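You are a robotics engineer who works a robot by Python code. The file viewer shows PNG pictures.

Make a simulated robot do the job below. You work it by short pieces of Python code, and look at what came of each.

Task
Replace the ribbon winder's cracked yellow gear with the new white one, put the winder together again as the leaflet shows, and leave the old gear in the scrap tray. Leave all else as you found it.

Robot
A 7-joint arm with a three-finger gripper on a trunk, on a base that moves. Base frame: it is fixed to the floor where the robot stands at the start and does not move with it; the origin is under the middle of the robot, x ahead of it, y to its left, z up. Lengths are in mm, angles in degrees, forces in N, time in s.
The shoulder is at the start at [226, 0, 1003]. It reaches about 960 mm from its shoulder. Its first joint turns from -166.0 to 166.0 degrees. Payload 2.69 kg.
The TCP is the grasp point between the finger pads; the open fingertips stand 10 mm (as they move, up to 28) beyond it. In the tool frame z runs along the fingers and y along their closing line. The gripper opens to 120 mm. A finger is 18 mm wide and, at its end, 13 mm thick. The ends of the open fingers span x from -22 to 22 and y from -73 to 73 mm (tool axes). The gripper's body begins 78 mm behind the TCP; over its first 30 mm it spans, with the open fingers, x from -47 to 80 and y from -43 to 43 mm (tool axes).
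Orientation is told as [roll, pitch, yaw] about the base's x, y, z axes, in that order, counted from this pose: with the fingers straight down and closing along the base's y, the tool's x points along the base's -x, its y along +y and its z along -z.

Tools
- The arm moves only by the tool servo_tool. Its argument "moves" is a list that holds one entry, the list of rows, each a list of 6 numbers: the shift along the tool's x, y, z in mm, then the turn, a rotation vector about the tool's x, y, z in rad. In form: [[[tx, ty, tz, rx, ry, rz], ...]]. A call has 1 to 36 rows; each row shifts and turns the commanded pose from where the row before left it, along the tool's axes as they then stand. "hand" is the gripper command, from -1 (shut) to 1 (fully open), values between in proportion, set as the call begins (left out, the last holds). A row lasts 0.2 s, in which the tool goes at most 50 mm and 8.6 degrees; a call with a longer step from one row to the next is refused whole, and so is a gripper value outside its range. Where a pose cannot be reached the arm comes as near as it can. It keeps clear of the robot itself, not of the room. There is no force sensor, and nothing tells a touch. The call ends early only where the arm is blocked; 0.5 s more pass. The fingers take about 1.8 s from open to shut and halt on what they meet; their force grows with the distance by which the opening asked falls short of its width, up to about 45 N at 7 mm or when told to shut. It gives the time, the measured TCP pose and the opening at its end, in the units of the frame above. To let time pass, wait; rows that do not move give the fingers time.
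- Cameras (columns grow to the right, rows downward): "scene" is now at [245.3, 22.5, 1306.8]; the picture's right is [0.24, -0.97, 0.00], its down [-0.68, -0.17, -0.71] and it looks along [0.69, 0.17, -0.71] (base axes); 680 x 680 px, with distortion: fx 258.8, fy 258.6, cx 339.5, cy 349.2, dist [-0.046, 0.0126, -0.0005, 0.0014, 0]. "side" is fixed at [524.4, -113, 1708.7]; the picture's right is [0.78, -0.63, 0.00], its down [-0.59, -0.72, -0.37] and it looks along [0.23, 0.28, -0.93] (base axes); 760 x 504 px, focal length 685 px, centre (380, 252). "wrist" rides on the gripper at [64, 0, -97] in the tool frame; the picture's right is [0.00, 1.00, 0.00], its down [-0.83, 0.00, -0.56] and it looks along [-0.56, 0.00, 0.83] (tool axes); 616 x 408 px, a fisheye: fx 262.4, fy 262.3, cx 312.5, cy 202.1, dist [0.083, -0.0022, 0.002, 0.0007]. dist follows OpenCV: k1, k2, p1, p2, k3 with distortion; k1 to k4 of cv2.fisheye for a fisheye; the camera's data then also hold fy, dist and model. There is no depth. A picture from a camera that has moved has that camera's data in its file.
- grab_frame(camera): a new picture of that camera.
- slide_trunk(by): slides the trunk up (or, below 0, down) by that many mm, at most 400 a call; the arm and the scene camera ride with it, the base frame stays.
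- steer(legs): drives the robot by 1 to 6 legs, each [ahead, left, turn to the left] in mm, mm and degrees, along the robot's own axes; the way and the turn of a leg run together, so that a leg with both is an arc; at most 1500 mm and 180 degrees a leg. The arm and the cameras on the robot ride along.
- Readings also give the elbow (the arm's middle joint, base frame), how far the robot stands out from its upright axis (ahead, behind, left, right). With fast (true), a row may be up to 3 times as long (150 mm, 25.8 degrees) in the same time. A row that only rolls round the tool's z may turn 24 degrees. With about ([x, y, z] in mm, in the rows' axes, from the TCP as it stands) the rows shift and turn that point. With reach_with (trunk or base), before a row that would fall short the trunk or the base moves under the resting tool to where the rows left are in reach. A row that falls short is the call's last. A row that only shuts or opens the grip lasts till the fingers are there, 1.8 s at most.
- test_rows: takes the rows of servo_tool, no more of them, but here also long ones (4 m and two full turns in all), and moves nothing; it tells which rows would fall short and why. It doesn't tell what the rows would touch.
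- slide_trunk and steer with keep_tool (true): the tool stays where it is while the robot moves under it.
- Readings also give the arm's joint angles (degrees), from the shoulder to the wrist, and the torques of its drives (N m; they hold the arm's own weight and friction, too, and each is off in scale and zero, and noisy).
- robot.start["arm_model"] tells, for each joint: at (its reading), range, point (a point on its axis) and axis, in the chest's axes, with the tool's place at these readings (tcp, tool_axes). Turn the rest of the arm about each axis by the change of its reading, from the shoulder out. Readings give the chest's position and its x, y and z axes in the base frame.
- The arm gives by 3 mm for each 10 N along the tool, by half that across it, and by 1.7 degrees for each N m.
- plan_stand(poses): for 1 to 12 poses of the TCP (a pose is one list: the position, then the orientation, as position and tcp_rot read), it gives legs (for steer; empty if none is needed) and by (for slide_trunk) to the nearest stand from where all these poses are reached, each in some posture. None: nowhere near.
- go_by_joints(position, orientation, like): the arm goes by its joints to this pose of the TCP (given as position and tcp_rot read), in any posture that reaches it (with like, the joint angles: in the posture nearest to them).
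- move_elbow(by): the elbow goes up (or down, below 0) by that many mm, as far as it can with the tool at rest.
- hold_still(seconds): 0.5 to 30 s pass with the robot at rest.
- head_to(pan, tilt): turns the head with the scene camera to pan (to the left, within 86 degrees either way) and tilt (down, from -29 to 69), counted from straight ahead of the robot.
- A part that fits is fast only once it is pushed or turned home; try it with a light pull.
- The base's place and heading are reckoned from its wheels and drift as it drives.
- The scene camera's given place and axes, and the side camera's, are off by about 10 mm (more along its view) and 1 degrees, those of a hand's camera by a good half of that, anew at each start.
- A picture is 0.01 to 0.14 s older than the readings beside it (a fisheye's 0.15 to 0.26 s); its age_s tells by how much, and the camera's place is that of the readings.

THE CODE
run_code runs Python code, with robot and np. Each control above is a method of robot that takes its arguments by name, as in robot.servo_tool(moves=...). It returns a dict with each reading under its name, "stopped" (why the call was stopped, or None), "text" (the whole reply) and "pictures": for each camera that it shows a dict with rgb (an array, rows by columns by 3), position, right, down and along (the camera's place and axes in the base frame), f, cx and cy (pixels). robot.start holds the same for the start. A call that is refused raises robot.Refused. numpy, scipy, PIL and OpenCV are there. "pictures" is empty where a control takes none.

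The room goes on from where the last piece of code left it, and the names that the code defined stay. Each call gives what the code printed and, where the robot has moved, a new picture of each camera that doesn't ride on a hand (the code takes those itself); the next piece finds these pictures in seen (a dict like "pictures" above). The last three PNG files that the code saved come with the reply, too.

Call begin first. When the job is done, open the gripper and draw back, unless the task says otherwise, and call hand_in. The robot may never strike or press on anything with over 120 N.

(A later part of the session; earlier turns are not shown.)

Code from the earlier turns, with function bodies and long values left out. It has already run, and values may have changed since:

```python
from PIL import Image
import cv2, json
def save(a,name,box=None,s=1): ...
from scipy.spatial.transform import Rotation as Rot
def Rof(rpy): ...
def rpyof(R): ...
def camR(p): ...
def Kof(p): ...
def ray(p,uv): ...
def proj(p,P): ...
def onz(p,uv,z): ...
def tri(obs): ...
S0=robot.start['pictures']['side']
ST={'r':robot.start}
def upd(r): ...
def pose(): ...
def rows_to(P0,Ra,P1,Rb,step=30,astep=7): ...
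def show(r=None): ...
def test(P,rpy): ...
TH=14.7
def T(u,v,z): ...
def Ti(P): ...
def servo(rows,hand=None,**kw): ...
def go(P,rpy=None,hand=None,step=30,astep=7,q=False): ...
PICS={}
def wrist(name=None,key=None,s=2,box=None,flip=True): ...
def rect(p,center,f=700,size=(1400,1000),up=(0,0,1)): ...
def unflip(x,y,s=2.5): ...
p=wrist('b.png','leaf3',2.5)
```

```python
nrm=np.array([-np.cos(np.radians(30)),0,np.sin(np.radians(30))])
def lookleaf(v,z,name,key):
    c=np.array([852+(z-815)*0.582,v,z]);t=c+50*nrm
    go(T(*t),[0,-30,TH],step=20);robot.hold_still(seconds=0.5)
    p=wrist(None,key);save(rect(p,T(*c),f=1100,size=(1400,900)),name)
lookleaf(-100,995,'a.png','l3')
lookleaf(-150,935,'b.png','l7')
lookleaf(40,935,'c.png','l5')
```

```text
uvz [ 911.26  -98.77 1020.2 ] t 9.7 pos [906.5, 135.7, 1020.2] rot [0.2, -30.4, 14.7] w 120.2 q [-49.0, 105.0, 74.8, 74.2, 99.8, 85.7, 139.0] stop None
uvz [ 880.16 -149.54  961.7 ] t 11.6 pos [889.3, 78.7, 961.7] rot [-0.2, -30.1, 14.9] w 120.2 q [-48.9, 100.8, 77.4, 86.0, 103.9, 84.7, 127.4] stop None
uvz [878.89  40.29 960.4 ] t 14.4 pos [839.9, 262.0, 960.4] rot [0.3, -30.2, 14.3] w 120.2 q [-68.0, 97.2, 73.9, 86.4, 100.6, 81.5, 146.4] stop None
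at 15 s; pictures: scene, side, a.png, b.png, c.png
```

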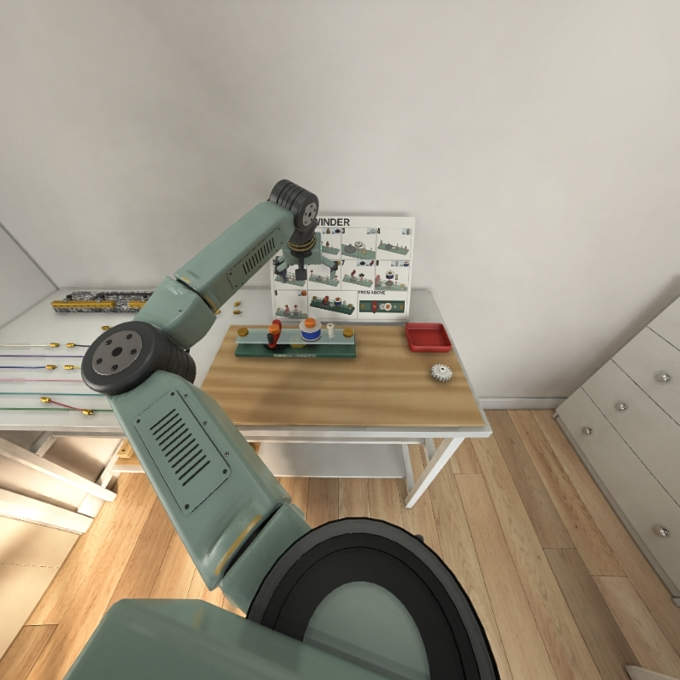

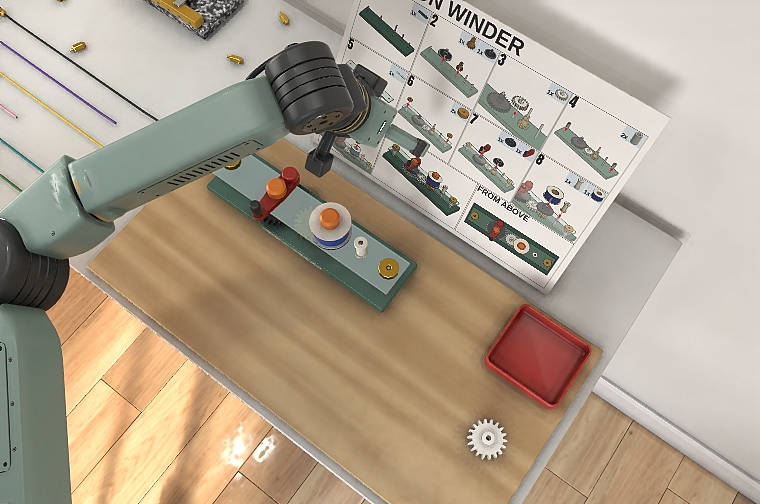

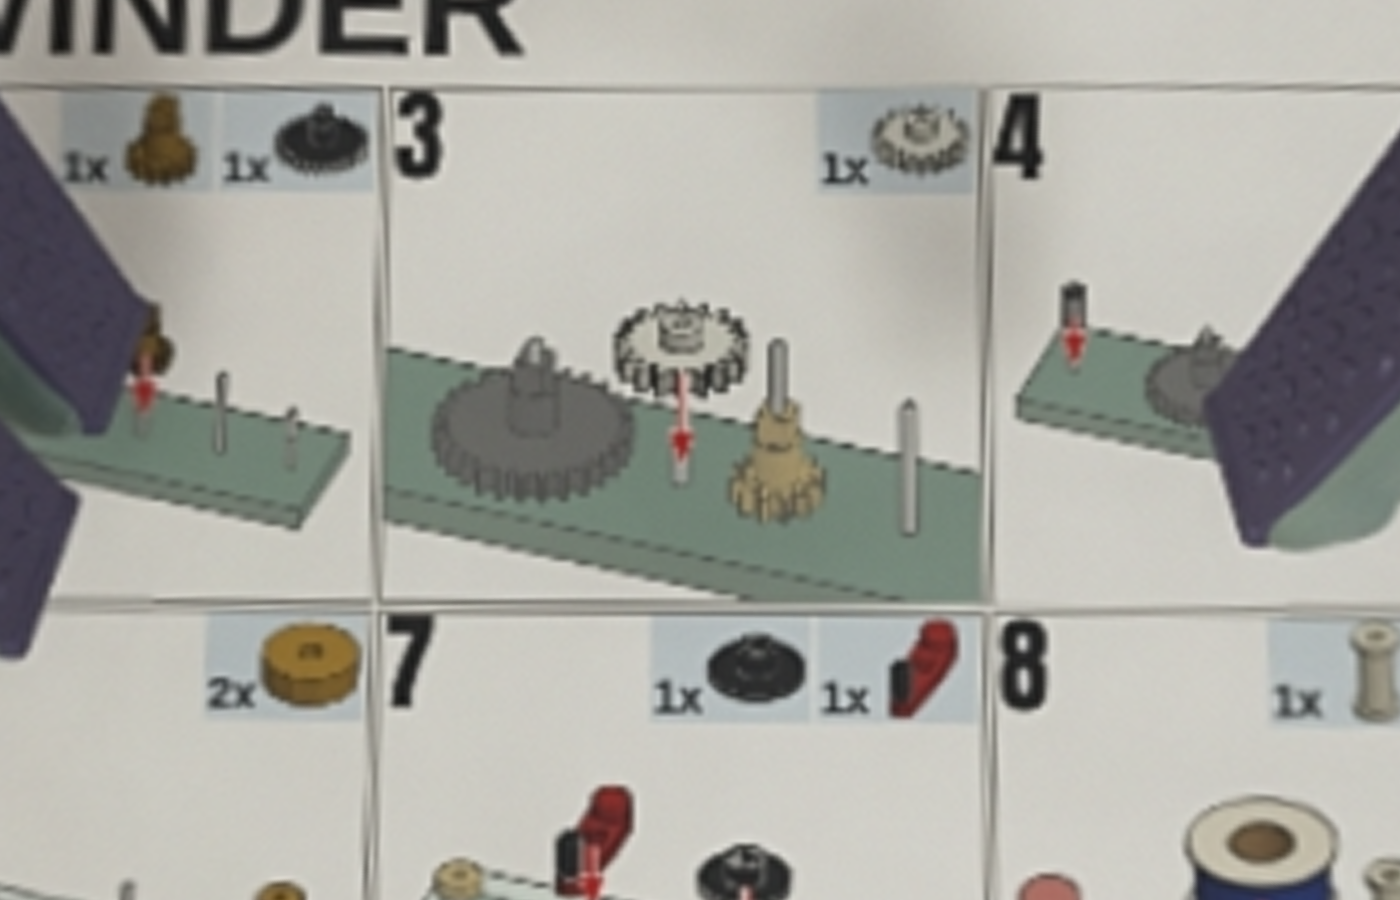

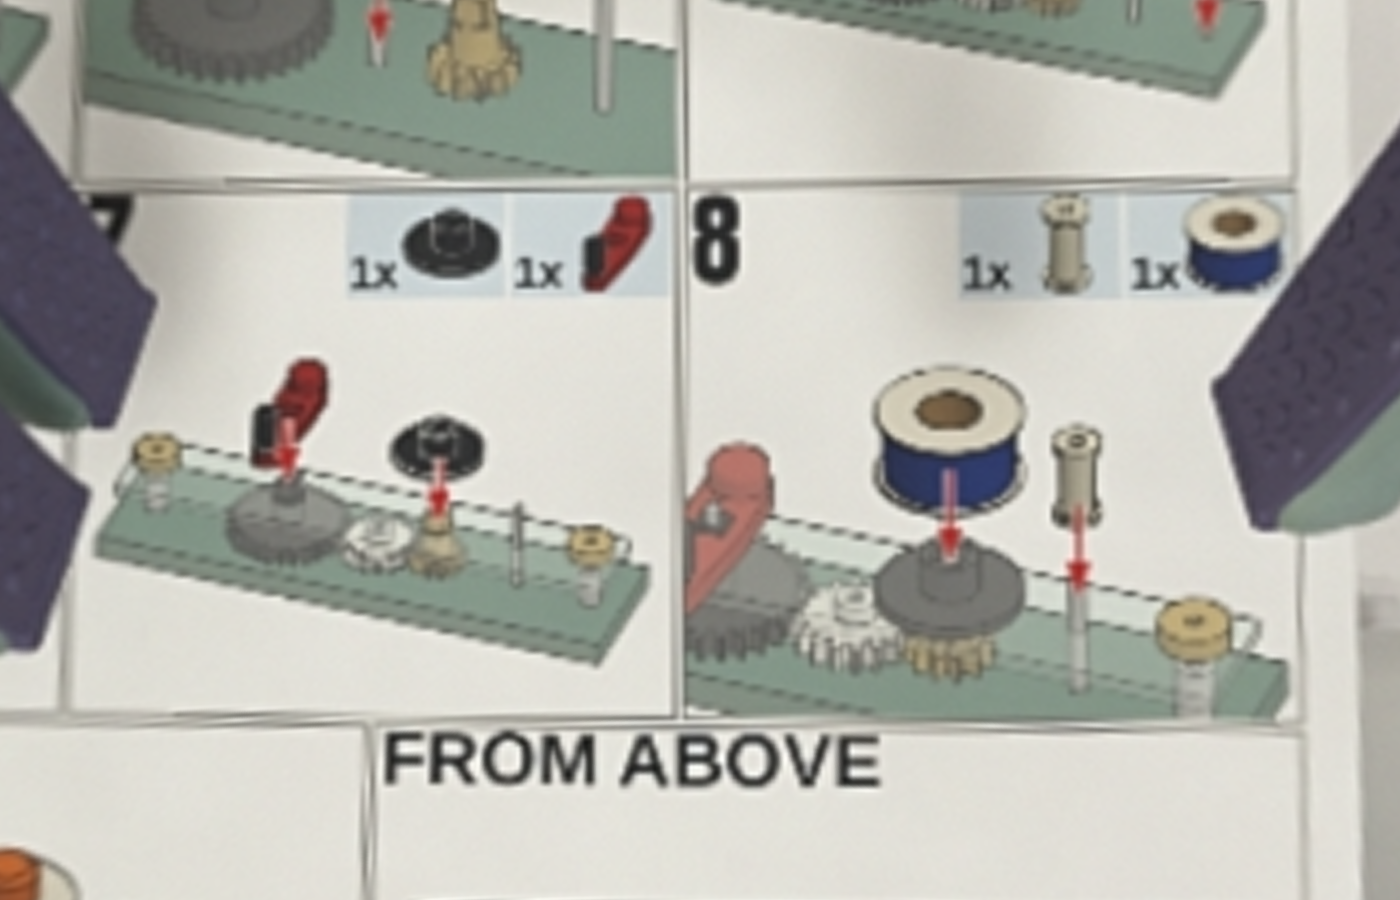

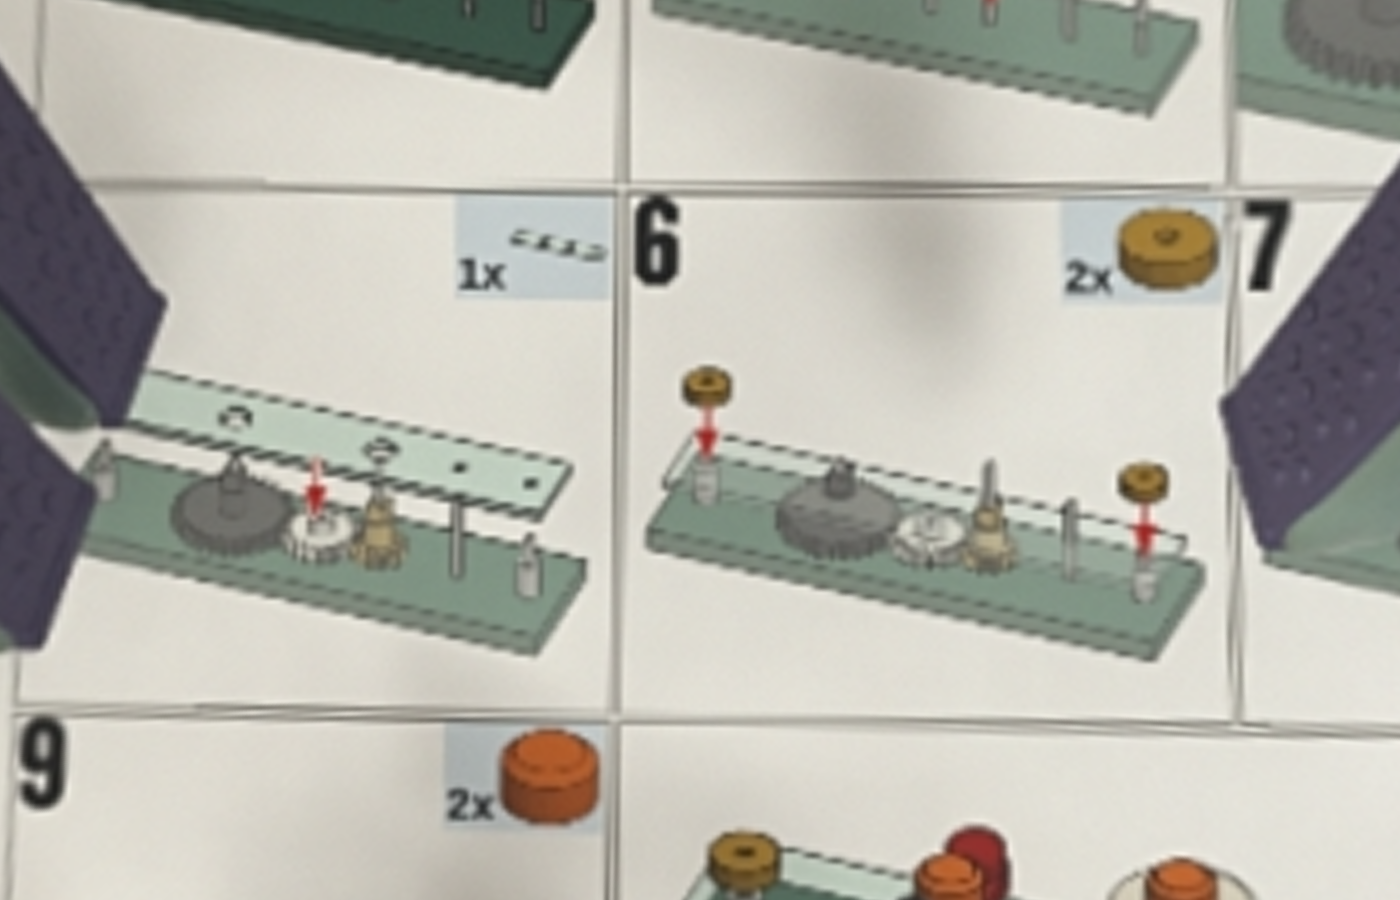

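```python
go(T(800,40,1030),[0,-15,TH],step=20)
go(T(700,50,990),[0,0,TH],step=20)
for i in range(3):
    show(servo([[0,0,0,0,0,0]]))
for i in range(4):
    show(servo([[0.5,0,0,0,0,0]]))
for i in range(4):
    show(servo([[0,0.5,0,0,0,0]]))
show(upd(robot.hold_still(seconds=1)))
print(ST['r']['text'])
p=wrist('a.png','w1',2.5)
```

```text
uvz [ 801.81   38.49 1030.8 ] t 16.7 pos [765.8, 240.7, 1030.8] rot [0.0, -14.9, 14.7] w 120.2 q [-67.9, 105.6, 68.7, 82.2, 84.8, 100.1, 147.7] stop None
uvz [699.42  50.16 989.7 ] t 18.3 pos [663.8, 226.0, 989.7] rot [0.0, -0.2, 14.9] w 120.2 q [-78.0, 108.2, 73.3, 94.9, 70.1, 104.0, 143.1] stop None
t 18.6 pos [663.4, 225.9, 989.8] rot [0.0, -0.1, 14.8] w 120.2 q [-78.0, 108.2, 73.3, 94.9, 70.0, 104.1, 143.1] stop None
t 18.9 pos [663.5, 226.0, 989.9] rot [0.0, -0.1, 14.8] w 120.2 q [-78.0, 108.2, 73.3, 94.8, 70.1, 104.1, 143.1] stop None
t 19.2 pos [663.5, 226.0, 989.8] rot [0.0, -0.1, 14.8] w 120.2 q [-78.0, 108.2, 73.3, 94.8, 70.1, 104.1, 143.1] stop None
t 19.5 pos [663.6, 226.0, 989.9] rot [0.0, -0.1, 14.8] w 120.2 q [-78.0, 108.2, 73.3, 94.8, 70.1, 104.1, 143.1] stop None
t 20.0 pos [663.5, 224.9, 991.3] rot [0.0, -0.1, 14.8] w 120.2 q [-78.1, 108.2, 73.2, 95.1, 70.0, 104.1, 143.0] stop None
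t 20.3 pos [663.5, 224.8, 991.3] rot [0.0, -0.1, 14.8] w 120.2 q [-78.1, 108.2, 73.2, 95.1, 70.0, 104.1, 143.0] stop None
t 20.8 pos [662.0, 224.0, 988.7] rot [0.0, -0.1, 14.8] w 120.2 q [-78.2, 108.1, 73.2, 95.4, 70.0, 104.0, 142.8] stop None
t 21.3 pos [661.9, 225.6, 990.6] rot [0.0, -0.1, 14.8] w 120.2 q [-78.3, 108.1, 73.1, 95.3, 70.0, 104.1, 142.9] stop None
t 21.5 pos [661.9, 225.6, 990.6] rot [0.0, -0.1, 14.8] w 120.2 q [-78.3, 108.1, 73.1, 95.3, 70.0, 104.1, 143.0] stop None
t 21.9 pos [660.9, 226.4, 990.5] rot [0.0, -0.1, 14.8] w 120.2 q [-78.3, 108.1, 73.1, 95.2, 70.0, 104.2, 143.1] stop None
t 22.4 pos [661.3, 226.2, 989.5] rot [0.0, -0.1, 14.8] w 120.2 q [-78.4, 108.0, 73.2, 95.2, 70.1, 104.1, 143.2] stop None
t 23.4 pos [661.3, 226.1, 989.5] rot [0.0, -0.1, 14.8] w 120.2 q [-78.4, 108.0, 73.2, 95.3, 70.1, 104.1, 143.2] stop None
time_s: 23.4
position: [661.3, 226.1, 989.5]
tcp_rot: [0.0, -0.1, 14.8]
width: 120.2
joint angles: [-78.4, 108.0, 73.2, 95.3, 70.1, 104.1, 143.2]
joint torques: [0.61, 16.41, -9.42, -2.76, 0.05, 0.16, -0.04]
elbow: [327.5, 324.4, 1125.1]
trunk travel left (down, up): [-580.0, 33.0]
robot x, y, heading: [-2.7, -2.0, -0.1]
stands out: [710.0, 306.0, 395.0, 306.0]
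chest position: [126.5, 0.4, 1002.2]
chest axes: [[1.0, 0.0, 0.0], [0.0, 1.0, 0.0], [0.0, 0.0, 1.0]]
head pan, tilt: [14.1, 44.9]
at 23 s; pictures: scene, side, a.png
```

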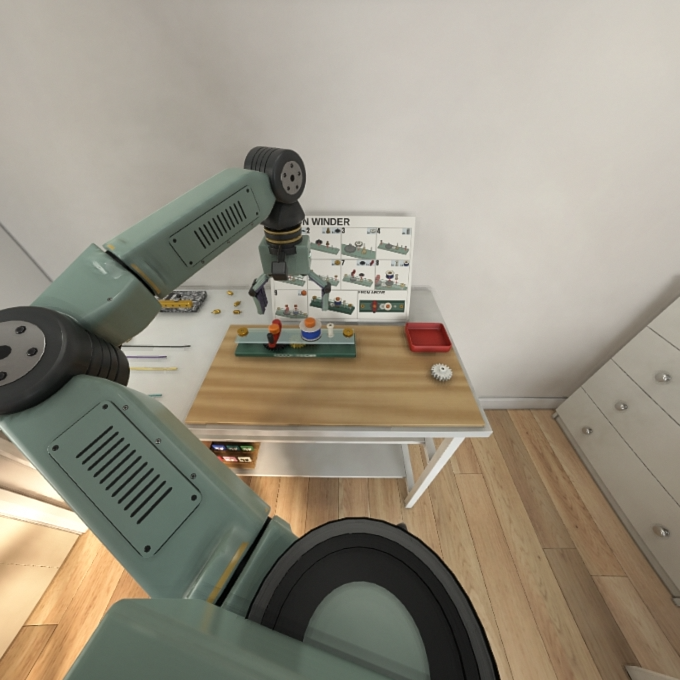

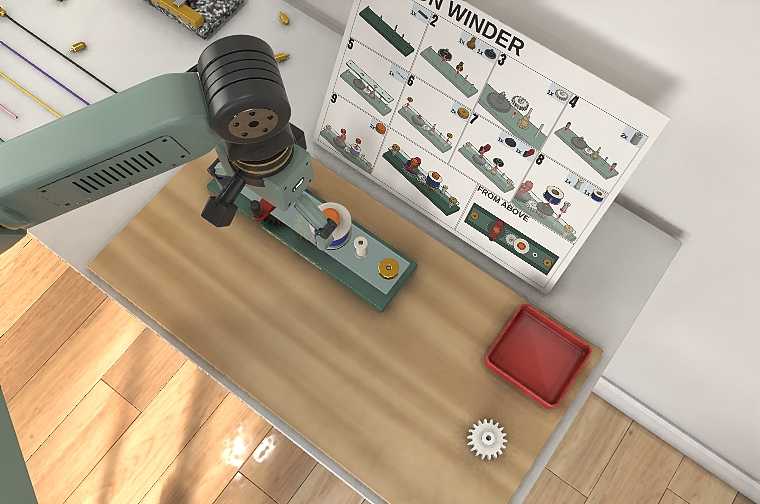

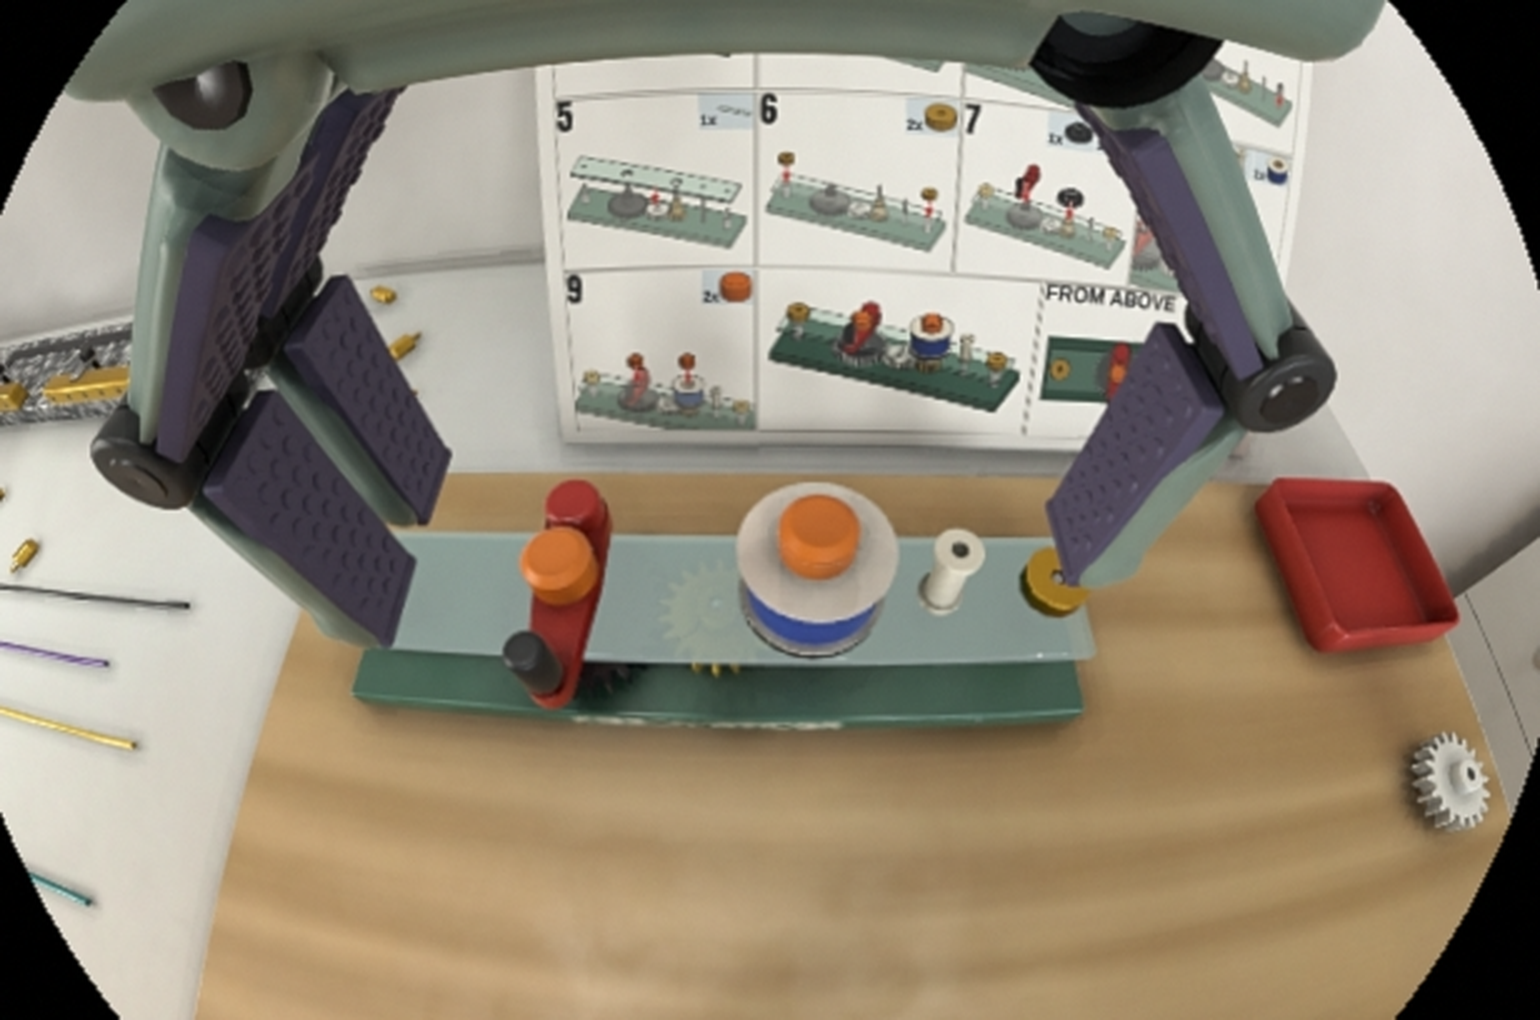

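```python
CMD={'P':np.array([661.1,226.6,990.0]),'R':Rof([0,-0.1,14.8])}
LOG=[]
def servo(rows,hand=None,**kw):
    if hand is not None: kw['hand']=float(hand)
    r=upd(robot.servo_tool(moves=[rows],**kw))
    for x in rows:
        CMD['P']=CMD['P']+CMD['R']@np.array(x[:3]);CMD['R']=CMD['R']@Rot.from_rotvec(x[3:]).as_matrix()
    if r['stopped']:
        print('STOPPED',r['stopped']);CMD['P'],CMD['R']=pose()
    P,R=pose();LOG.append((r['time_s'],CMD['P'].copy(),P-CMD['P'],np.degrees(Rot.from_matrix(R@CMD['R'].T).as_rotvec())))
    return r
def go(P,rpy=None,hand=None,step=30,astep=7,q=False):
    P0,Ra=CMD['P'],CMD['R'];Rb=Ra if rpy is None else (Rof(rpy) if np.ndim(rpy)==1 else rpy)
    rows=rows_to(P0,Ra,np.array(P,float),Rb,step,astep)
    for i in range(0,len(rows),36):
        r=servo(rows[i:i+36],hand)
        if r['stopped']: break
    if not q: print('t',r['time_s'],'cmd',Ti(CMD['P']),'err',Ti(LOG[-1][2]),LOG[-1][3],'w',r['width'],'q',r['joint angles'])
    return r
def wrist(name=None,key=None,s=2.5,box=None,flip=True,wait=0.5):
    if wait: upd(robot.hold_still(seconds=wait))
    r=robot.grab_frame(camera='wrist');p=r['pictures']['wrist']
    p['tcp']=pose();p['cmd']=(CMD['P'].copy(),CMD['R'].copy());p['width']=ST['r']['width']
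    if key: PICS[key]=p
    if name:
        a=p['rgb'];save(a[::-1,::-1].copy() if flip else a,name,box,s)
    return p
cal=[((700,50,990),(0,0,TH)),((700,150,990),(0,0,TH)),((700,-50,990),(0,0,TH)),((640,0,940),(0,-25,TH)),((630,100,930),(0,-30,TH+10)),
     ((730,60,1000),(0,-15,TH+30)),((730,-20,1000),(15,0,TH+30)),((730,-80,970),(0,0,TH+60)),((730,-60,970),(0,0,TH+90)),((730,50,980),(0,0,TH+90)),((730,150,980),(0,0,TH+90))]
for i,(a,b) in enumerate(cal):
    if i in(3,): go(T(640,-20,990),b,q=True)
    if i in(5,): go(T(640,100,1000),b,q=True)
    r=go(T(*a),b)
    if r['stopped']:break
    wrist({3:'a.png',8:'b.png',9:'c.png'}.get(i),'c%d'%i)
```

```text
t 23.9 cmd [700.  50. 990.] err [0.44 0.51 1.  ] [0.02 0.32 0.1 ] w 120.2 q [-77.6, 108.2, 73.5, 94.0, 69.9, 104.6, 143.5]
t 25.5 cmd [700. 150. 990.] err [-1.3   1.04  0.9 ] [-0.17  0.26  0.  ] w 120.2 q [-84.2, 106.2, 73.4, 87.5, 73.6, 106.9, 157.1]
t 27.9 cmd [700. -50. 990.] err [-0.07 -0.77  0.6 ] [0.21 0.37 0.2 ] w 120.2 q [-67.8, 110.3, 74.4, 96.7, 67.4, 102.5, 131.0]
t 30.3 cmd [640.   0. 940.] err [-1.19 -0.   -0.5 ] [0.09 0.02 0.14] w 120.2 q [-93.6, 102.4, 68.2, 131.6, 87.1, 83.7, 123.3]
t 32.0 cmd [630. 100. 930.] err [-1.93  0.93 -0.6 ] [-0.2   0.02  0.  ] w 120.2 q [-107.7, 97.3, 69.1, 133.1, 93.8, 81.4, 127.1]
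t 35.1 cmd [ 730.   60. 1000.] err [ 0.63 -0.45 -0.2 ] [-0.07  0.07 -0.  ] w 120.2 q [-80.1, 112.3, 74.5, 99.7, 79.0, 95.0, 112.2]
t 36.8 cmd [ 730.  -20. 1000.] err [-1.05  2.24 -0.4 ] [-0.21  0.35  0.1 ] w 120.2 q [-58.8, 116.0, 84.8, 82.9, 69.3, 112.2, 109.3]
t 38.6 cmd [730. -80. 970.] err [-1.79 -0.11  1.1 ] [0.  0.  0.1] w 120.2 q [-62.5, 114.0, 82.2, 92.4, 65.7, 96.1, 72.3]
t 40.5 cmd [730. -60. 970.] err [ 0.73  0.53 -0.1 ] [-0.07 -0.12  0.4 ] w 120.2 q [-64.8, 114.6, 82.9, 92.1, 64.9, 95.5, 44.8]
t 42.3 cmd [730.  50. 980.] err [1.59 0.61 0.5 ] [-0.36 -0.2   0.1 ] w 120.2 q [-74.6, 112.9, 81.2, 88.1, 66.9, 98.6, 58.1]
t 44.1 cmd [730. 150. 980.] err [ 1.85  0.51 -1.3 ] [-0.36 -0.2   0.1 ] w 120.2 q [-80.6, 110.8, 81.7, 81.2, 70.0, 100.7, 71.1]
at 45 s; pictures: scene, side, a.png, b.png, c.png
```

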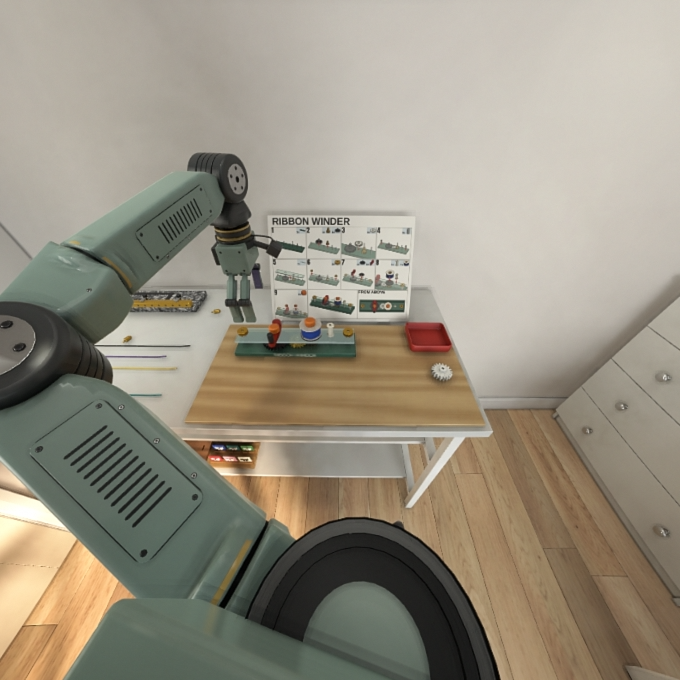

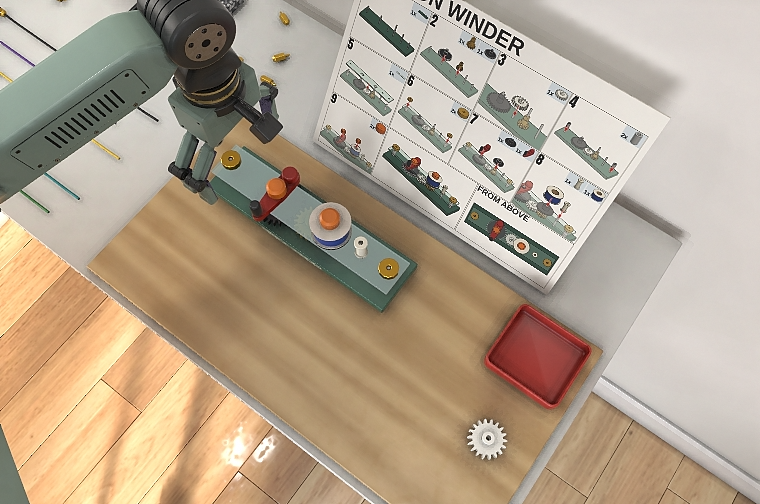

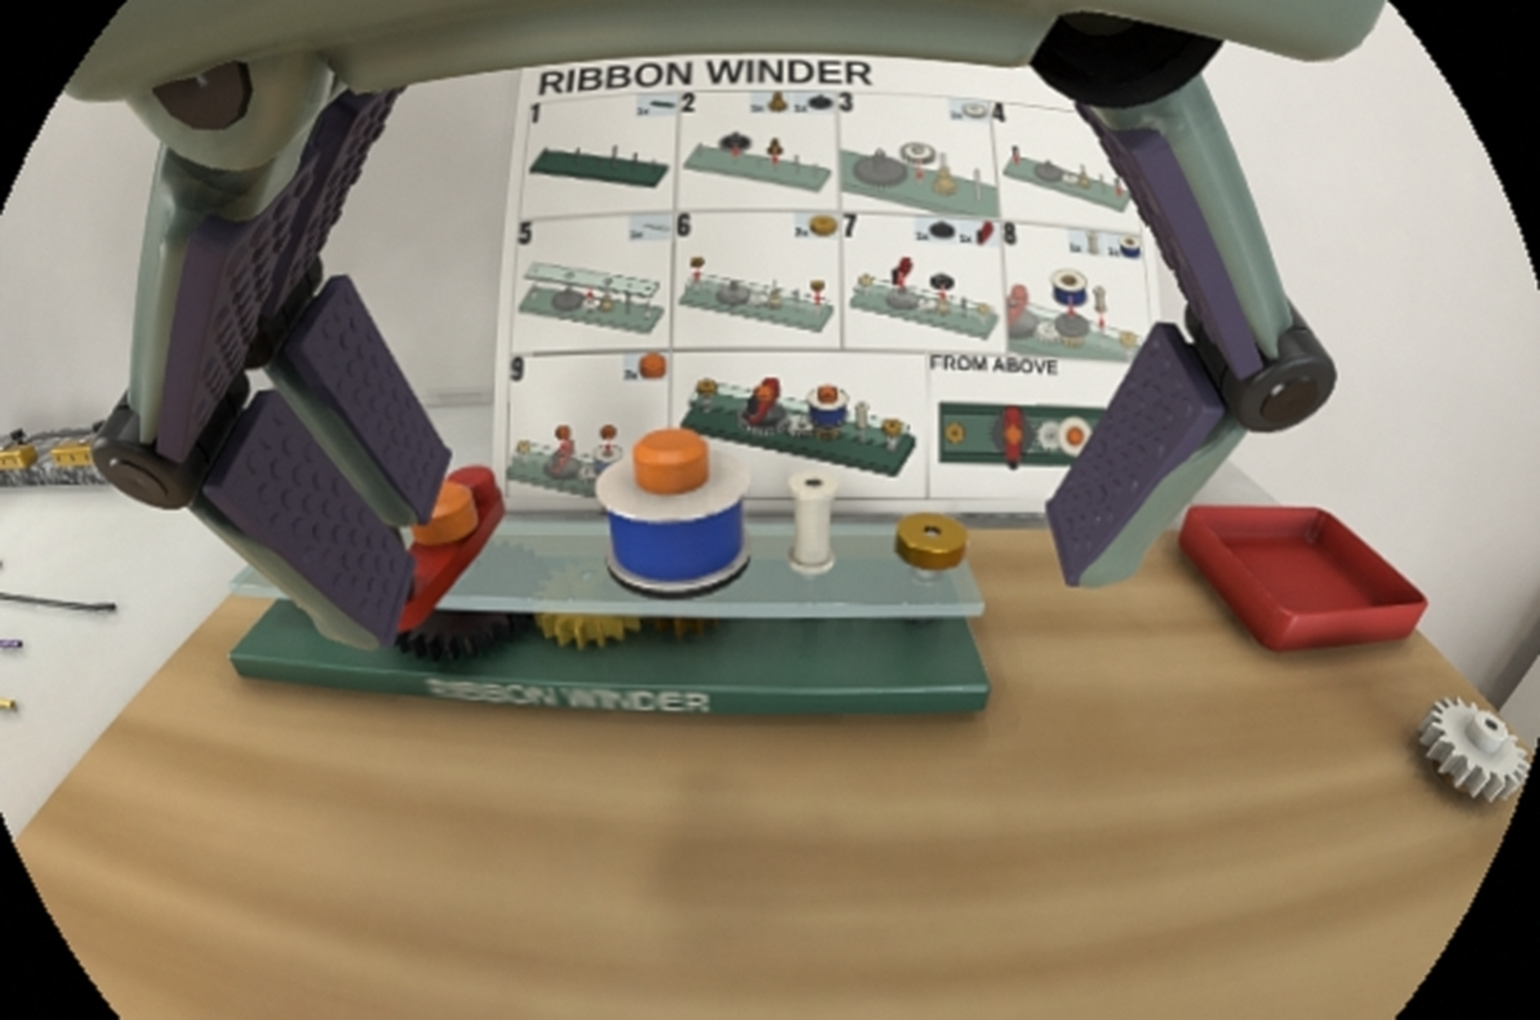

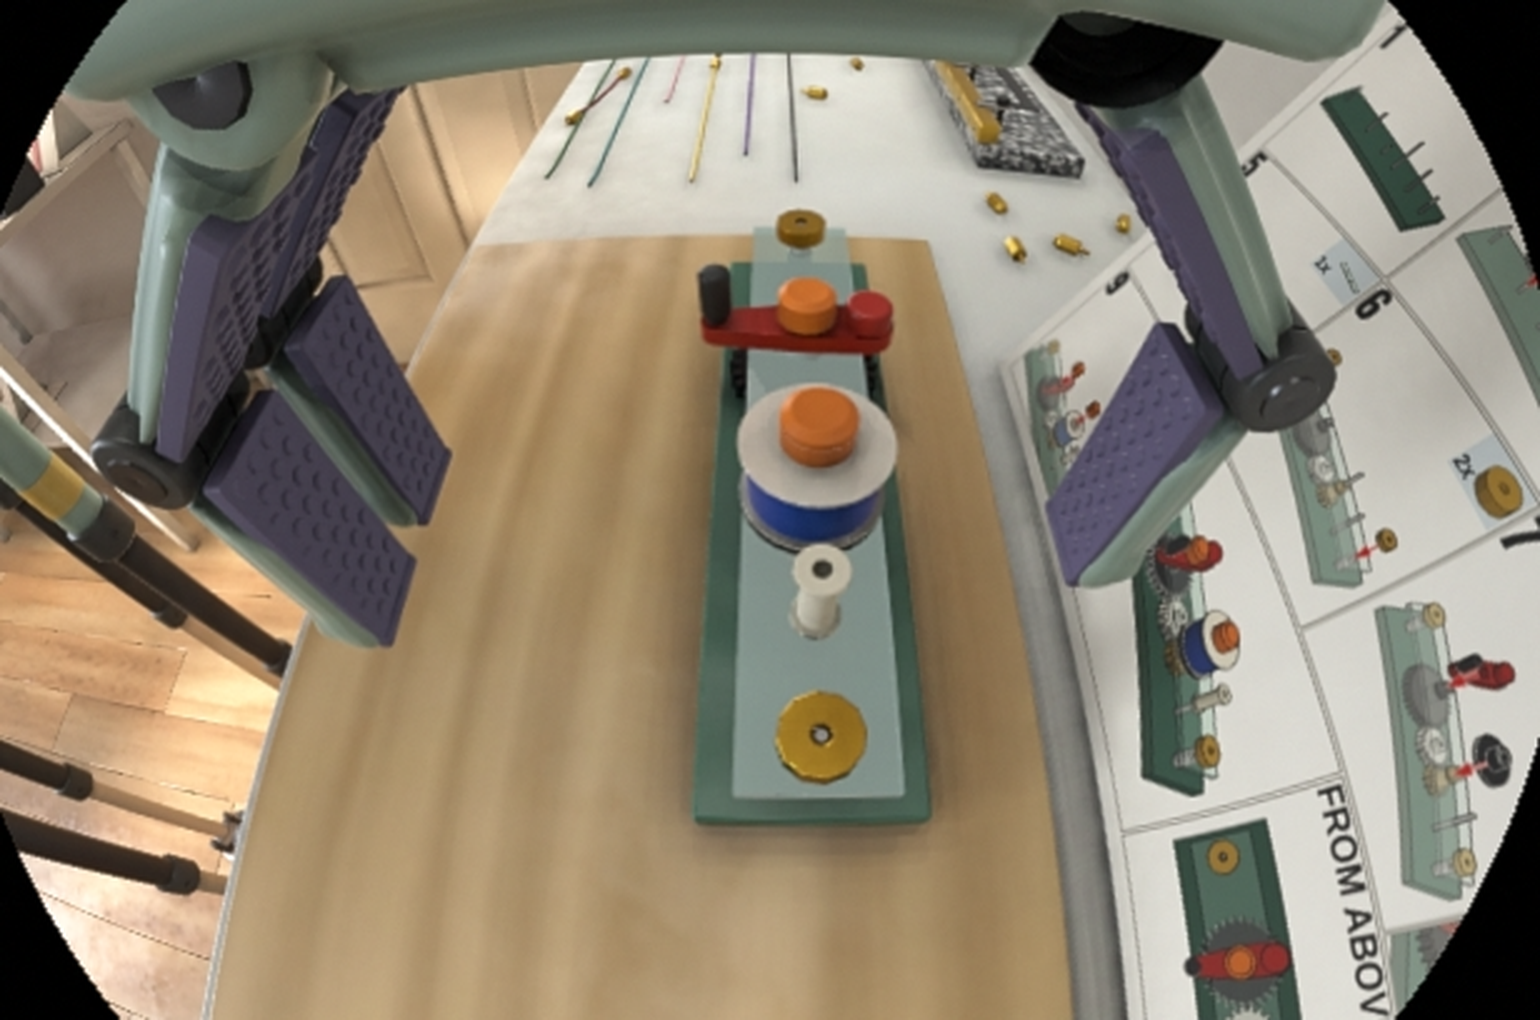

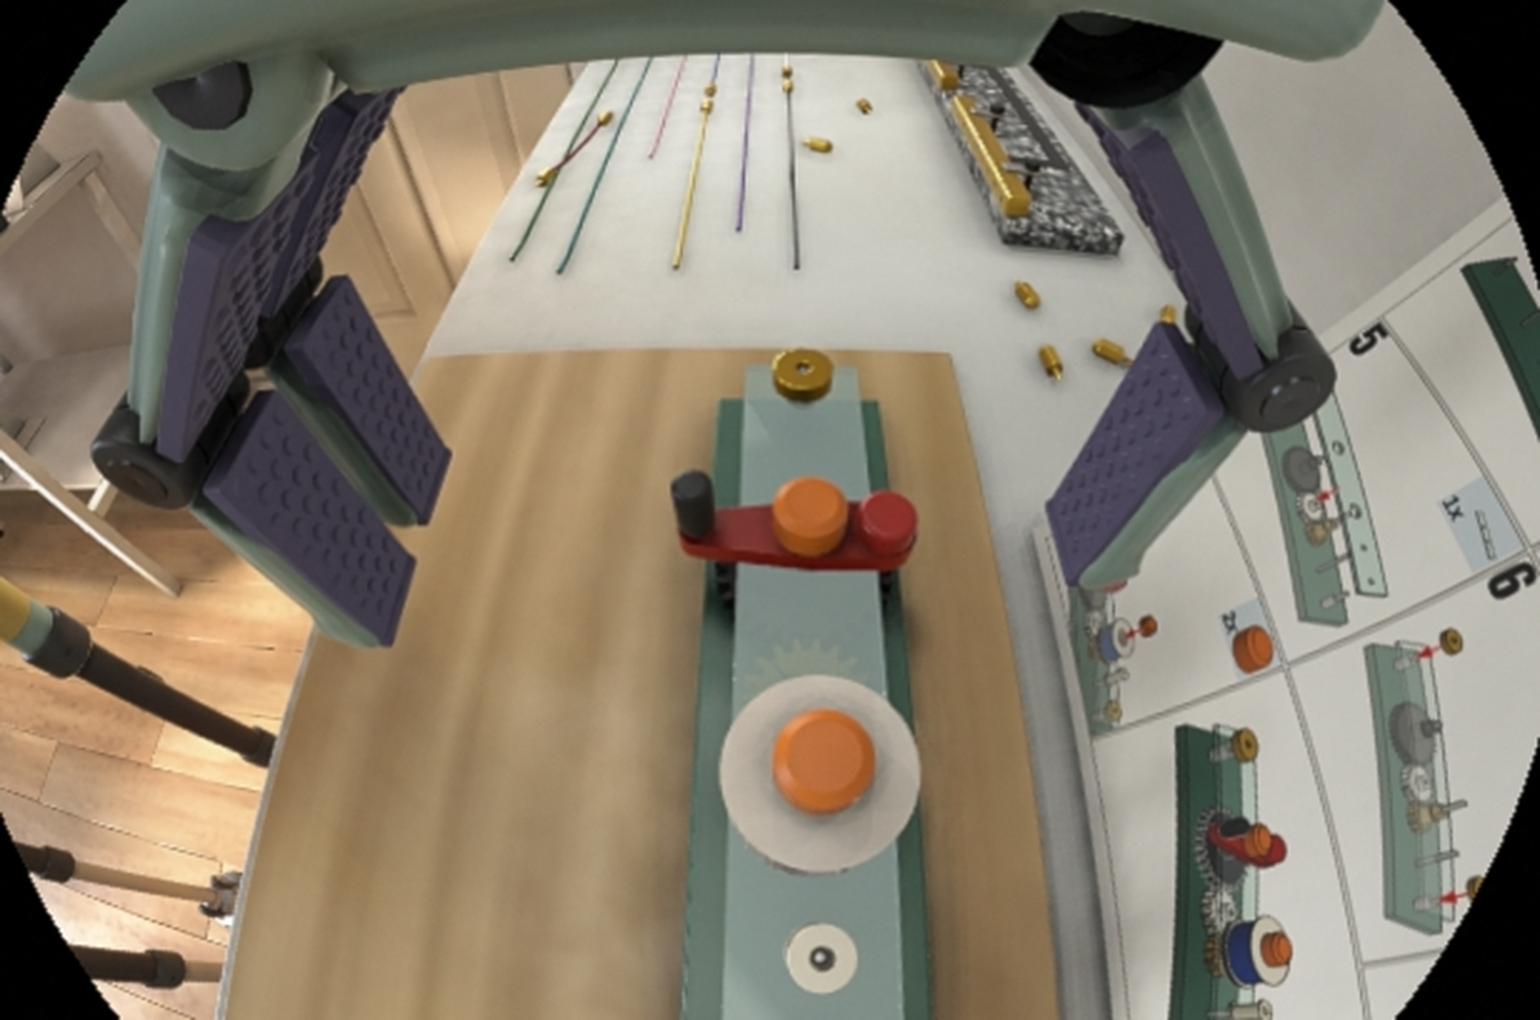

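```python
def getHE(p):
    P,R=p['tcp'];return R.T@(p['position']-P),R.T@camR(p)
for k in ['leaf1','c0','c4','c8']:
    a,b=getHE(PICS[k]);print(k,a,Rot.from_matrix(b).as_rotvec())
HEt0=np.mean([getHE(PICS[k])[0] for k in PICS],0);HER0=Rot.from_matrix([getHE(PICS[k])[1] for k in PICS]).mean().as_matrix()
print(HEt0,HER0)
def mkcam(p,P,R,het,heR):
    C=R@heR;q={k:p[k] for k in('rgb','f','fy','cx','cy','dist','model')}
    q.update(position=P+R@het,right=C[:,0],down=C[:,1],along=C[:,2]);return q
mask=np.full((1020,1540),255,np.uint8)
for poly in ([(0,0),(1540,0),(1540,80),(1250,90),(1345,350),(1340,430),(1250,450),(1150,595),(1060,600),(1035,510),(1150,310),(1060,110),(1020,75),(420,95),(340,265),(465,450),(420,660),(320,650),(180,515),(80,490),(115,380),(130,170),(60,110),(0,110)],):
    cv2.fillPoly(mask,[np.array(poly,np.int32)],0)
mask=cv2.resize(mask,(616,408),interpolation=cv2.INTER_NEAREST)[::-1,::-1].copy()
yy,xx=np.mgrid[:408,:616];circ=(np.hypot(xx-312.5,yy-202.1)<300)&(xx>3)&(xx<612)&(yy>3)&(yy<404)
mask[~circ]=0
PL={'o':T(852,160,815),'R':np.array([T(0,-1,0),T(0.5,0,0.866),np.cross(T(0,-1,0),T(0.5,0,0.866))]).T}
RS=0.8;LW,LH=560,400
def plpts(ab,PL): 
    ab=np.asarray(ab,float);return PL['o']+ab[...,:1]*PL['R'][:,0]+ab[...,1:2]*PL['R'][:,1]
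gx,gy=np.meshgrid(np.arange(LW)*RS-15,np.arange(LH)*RS-15)
def rectleaf(c,m=None):
    uv=proj(c,plpts(np.stack([gx,gy],-1),PL).reshape(-1,3)).reshape(LH,LW,2).astype(np.float32)
    g=cv2.cvtColor(c['rgb'],cv2.COLOR_RGB2GRAY)
    im=cv2.remap(g,uv[...,0],uv[...,1],cv2.INTER_CUBIC);mm=cv2.remap(mask if m is None else m,uv[...,0],uv[...,1],cv2.INTER_NEAREST)
    return im,mm,uv
keys=list(PICS);CAM={k:mkcam(PICS[k],*PICS[k]['tcp'],HEt0,HER0) for k in keys}
ims=[rectleaf(CAM[k]) for k in keys]
print(keys)
tiles=[(i*(m>0))[::-1] for i,m,_ in ims]+[np.zeros((LH,LW),np.uint8)]*2
Image.fromarray(np.vstack([np.hstack(tiles[j*4:j*4+4]) for j in range(5)]).astype(np.uint8)).resize((1680,1500)).save('a.png')
```

```text
leaf1 [ 64.14  -0.46 -96.36] [-0.47 -0.46  1.52]
c0 [ 63.57   0.28 -95.87] [-0.46 -0.46  1.52]
c4 [ 64.3   -0.37 -96.15] [-0.46 -0.46  1.52]
c8 [ 63.77   0.05 -97.29] [-0.46 -0.46  1.52]
[ 63.85  -0.29 -96.74] [[ 0.   -0.83 -0.56]
 [ 1.    0.    0.  ]
 [-0.   -0.56  0.83]]
['leaf1', 'leaf2', 'leaf3', 'l3', 'l7', 'l5', 'w1', 'c0', 'c1', 'c2', 'c3', 'c4', 'c5', 'c6', 'c7', 'c8', 'c9', 'c10']
at 45 s; pictures: a.png
```

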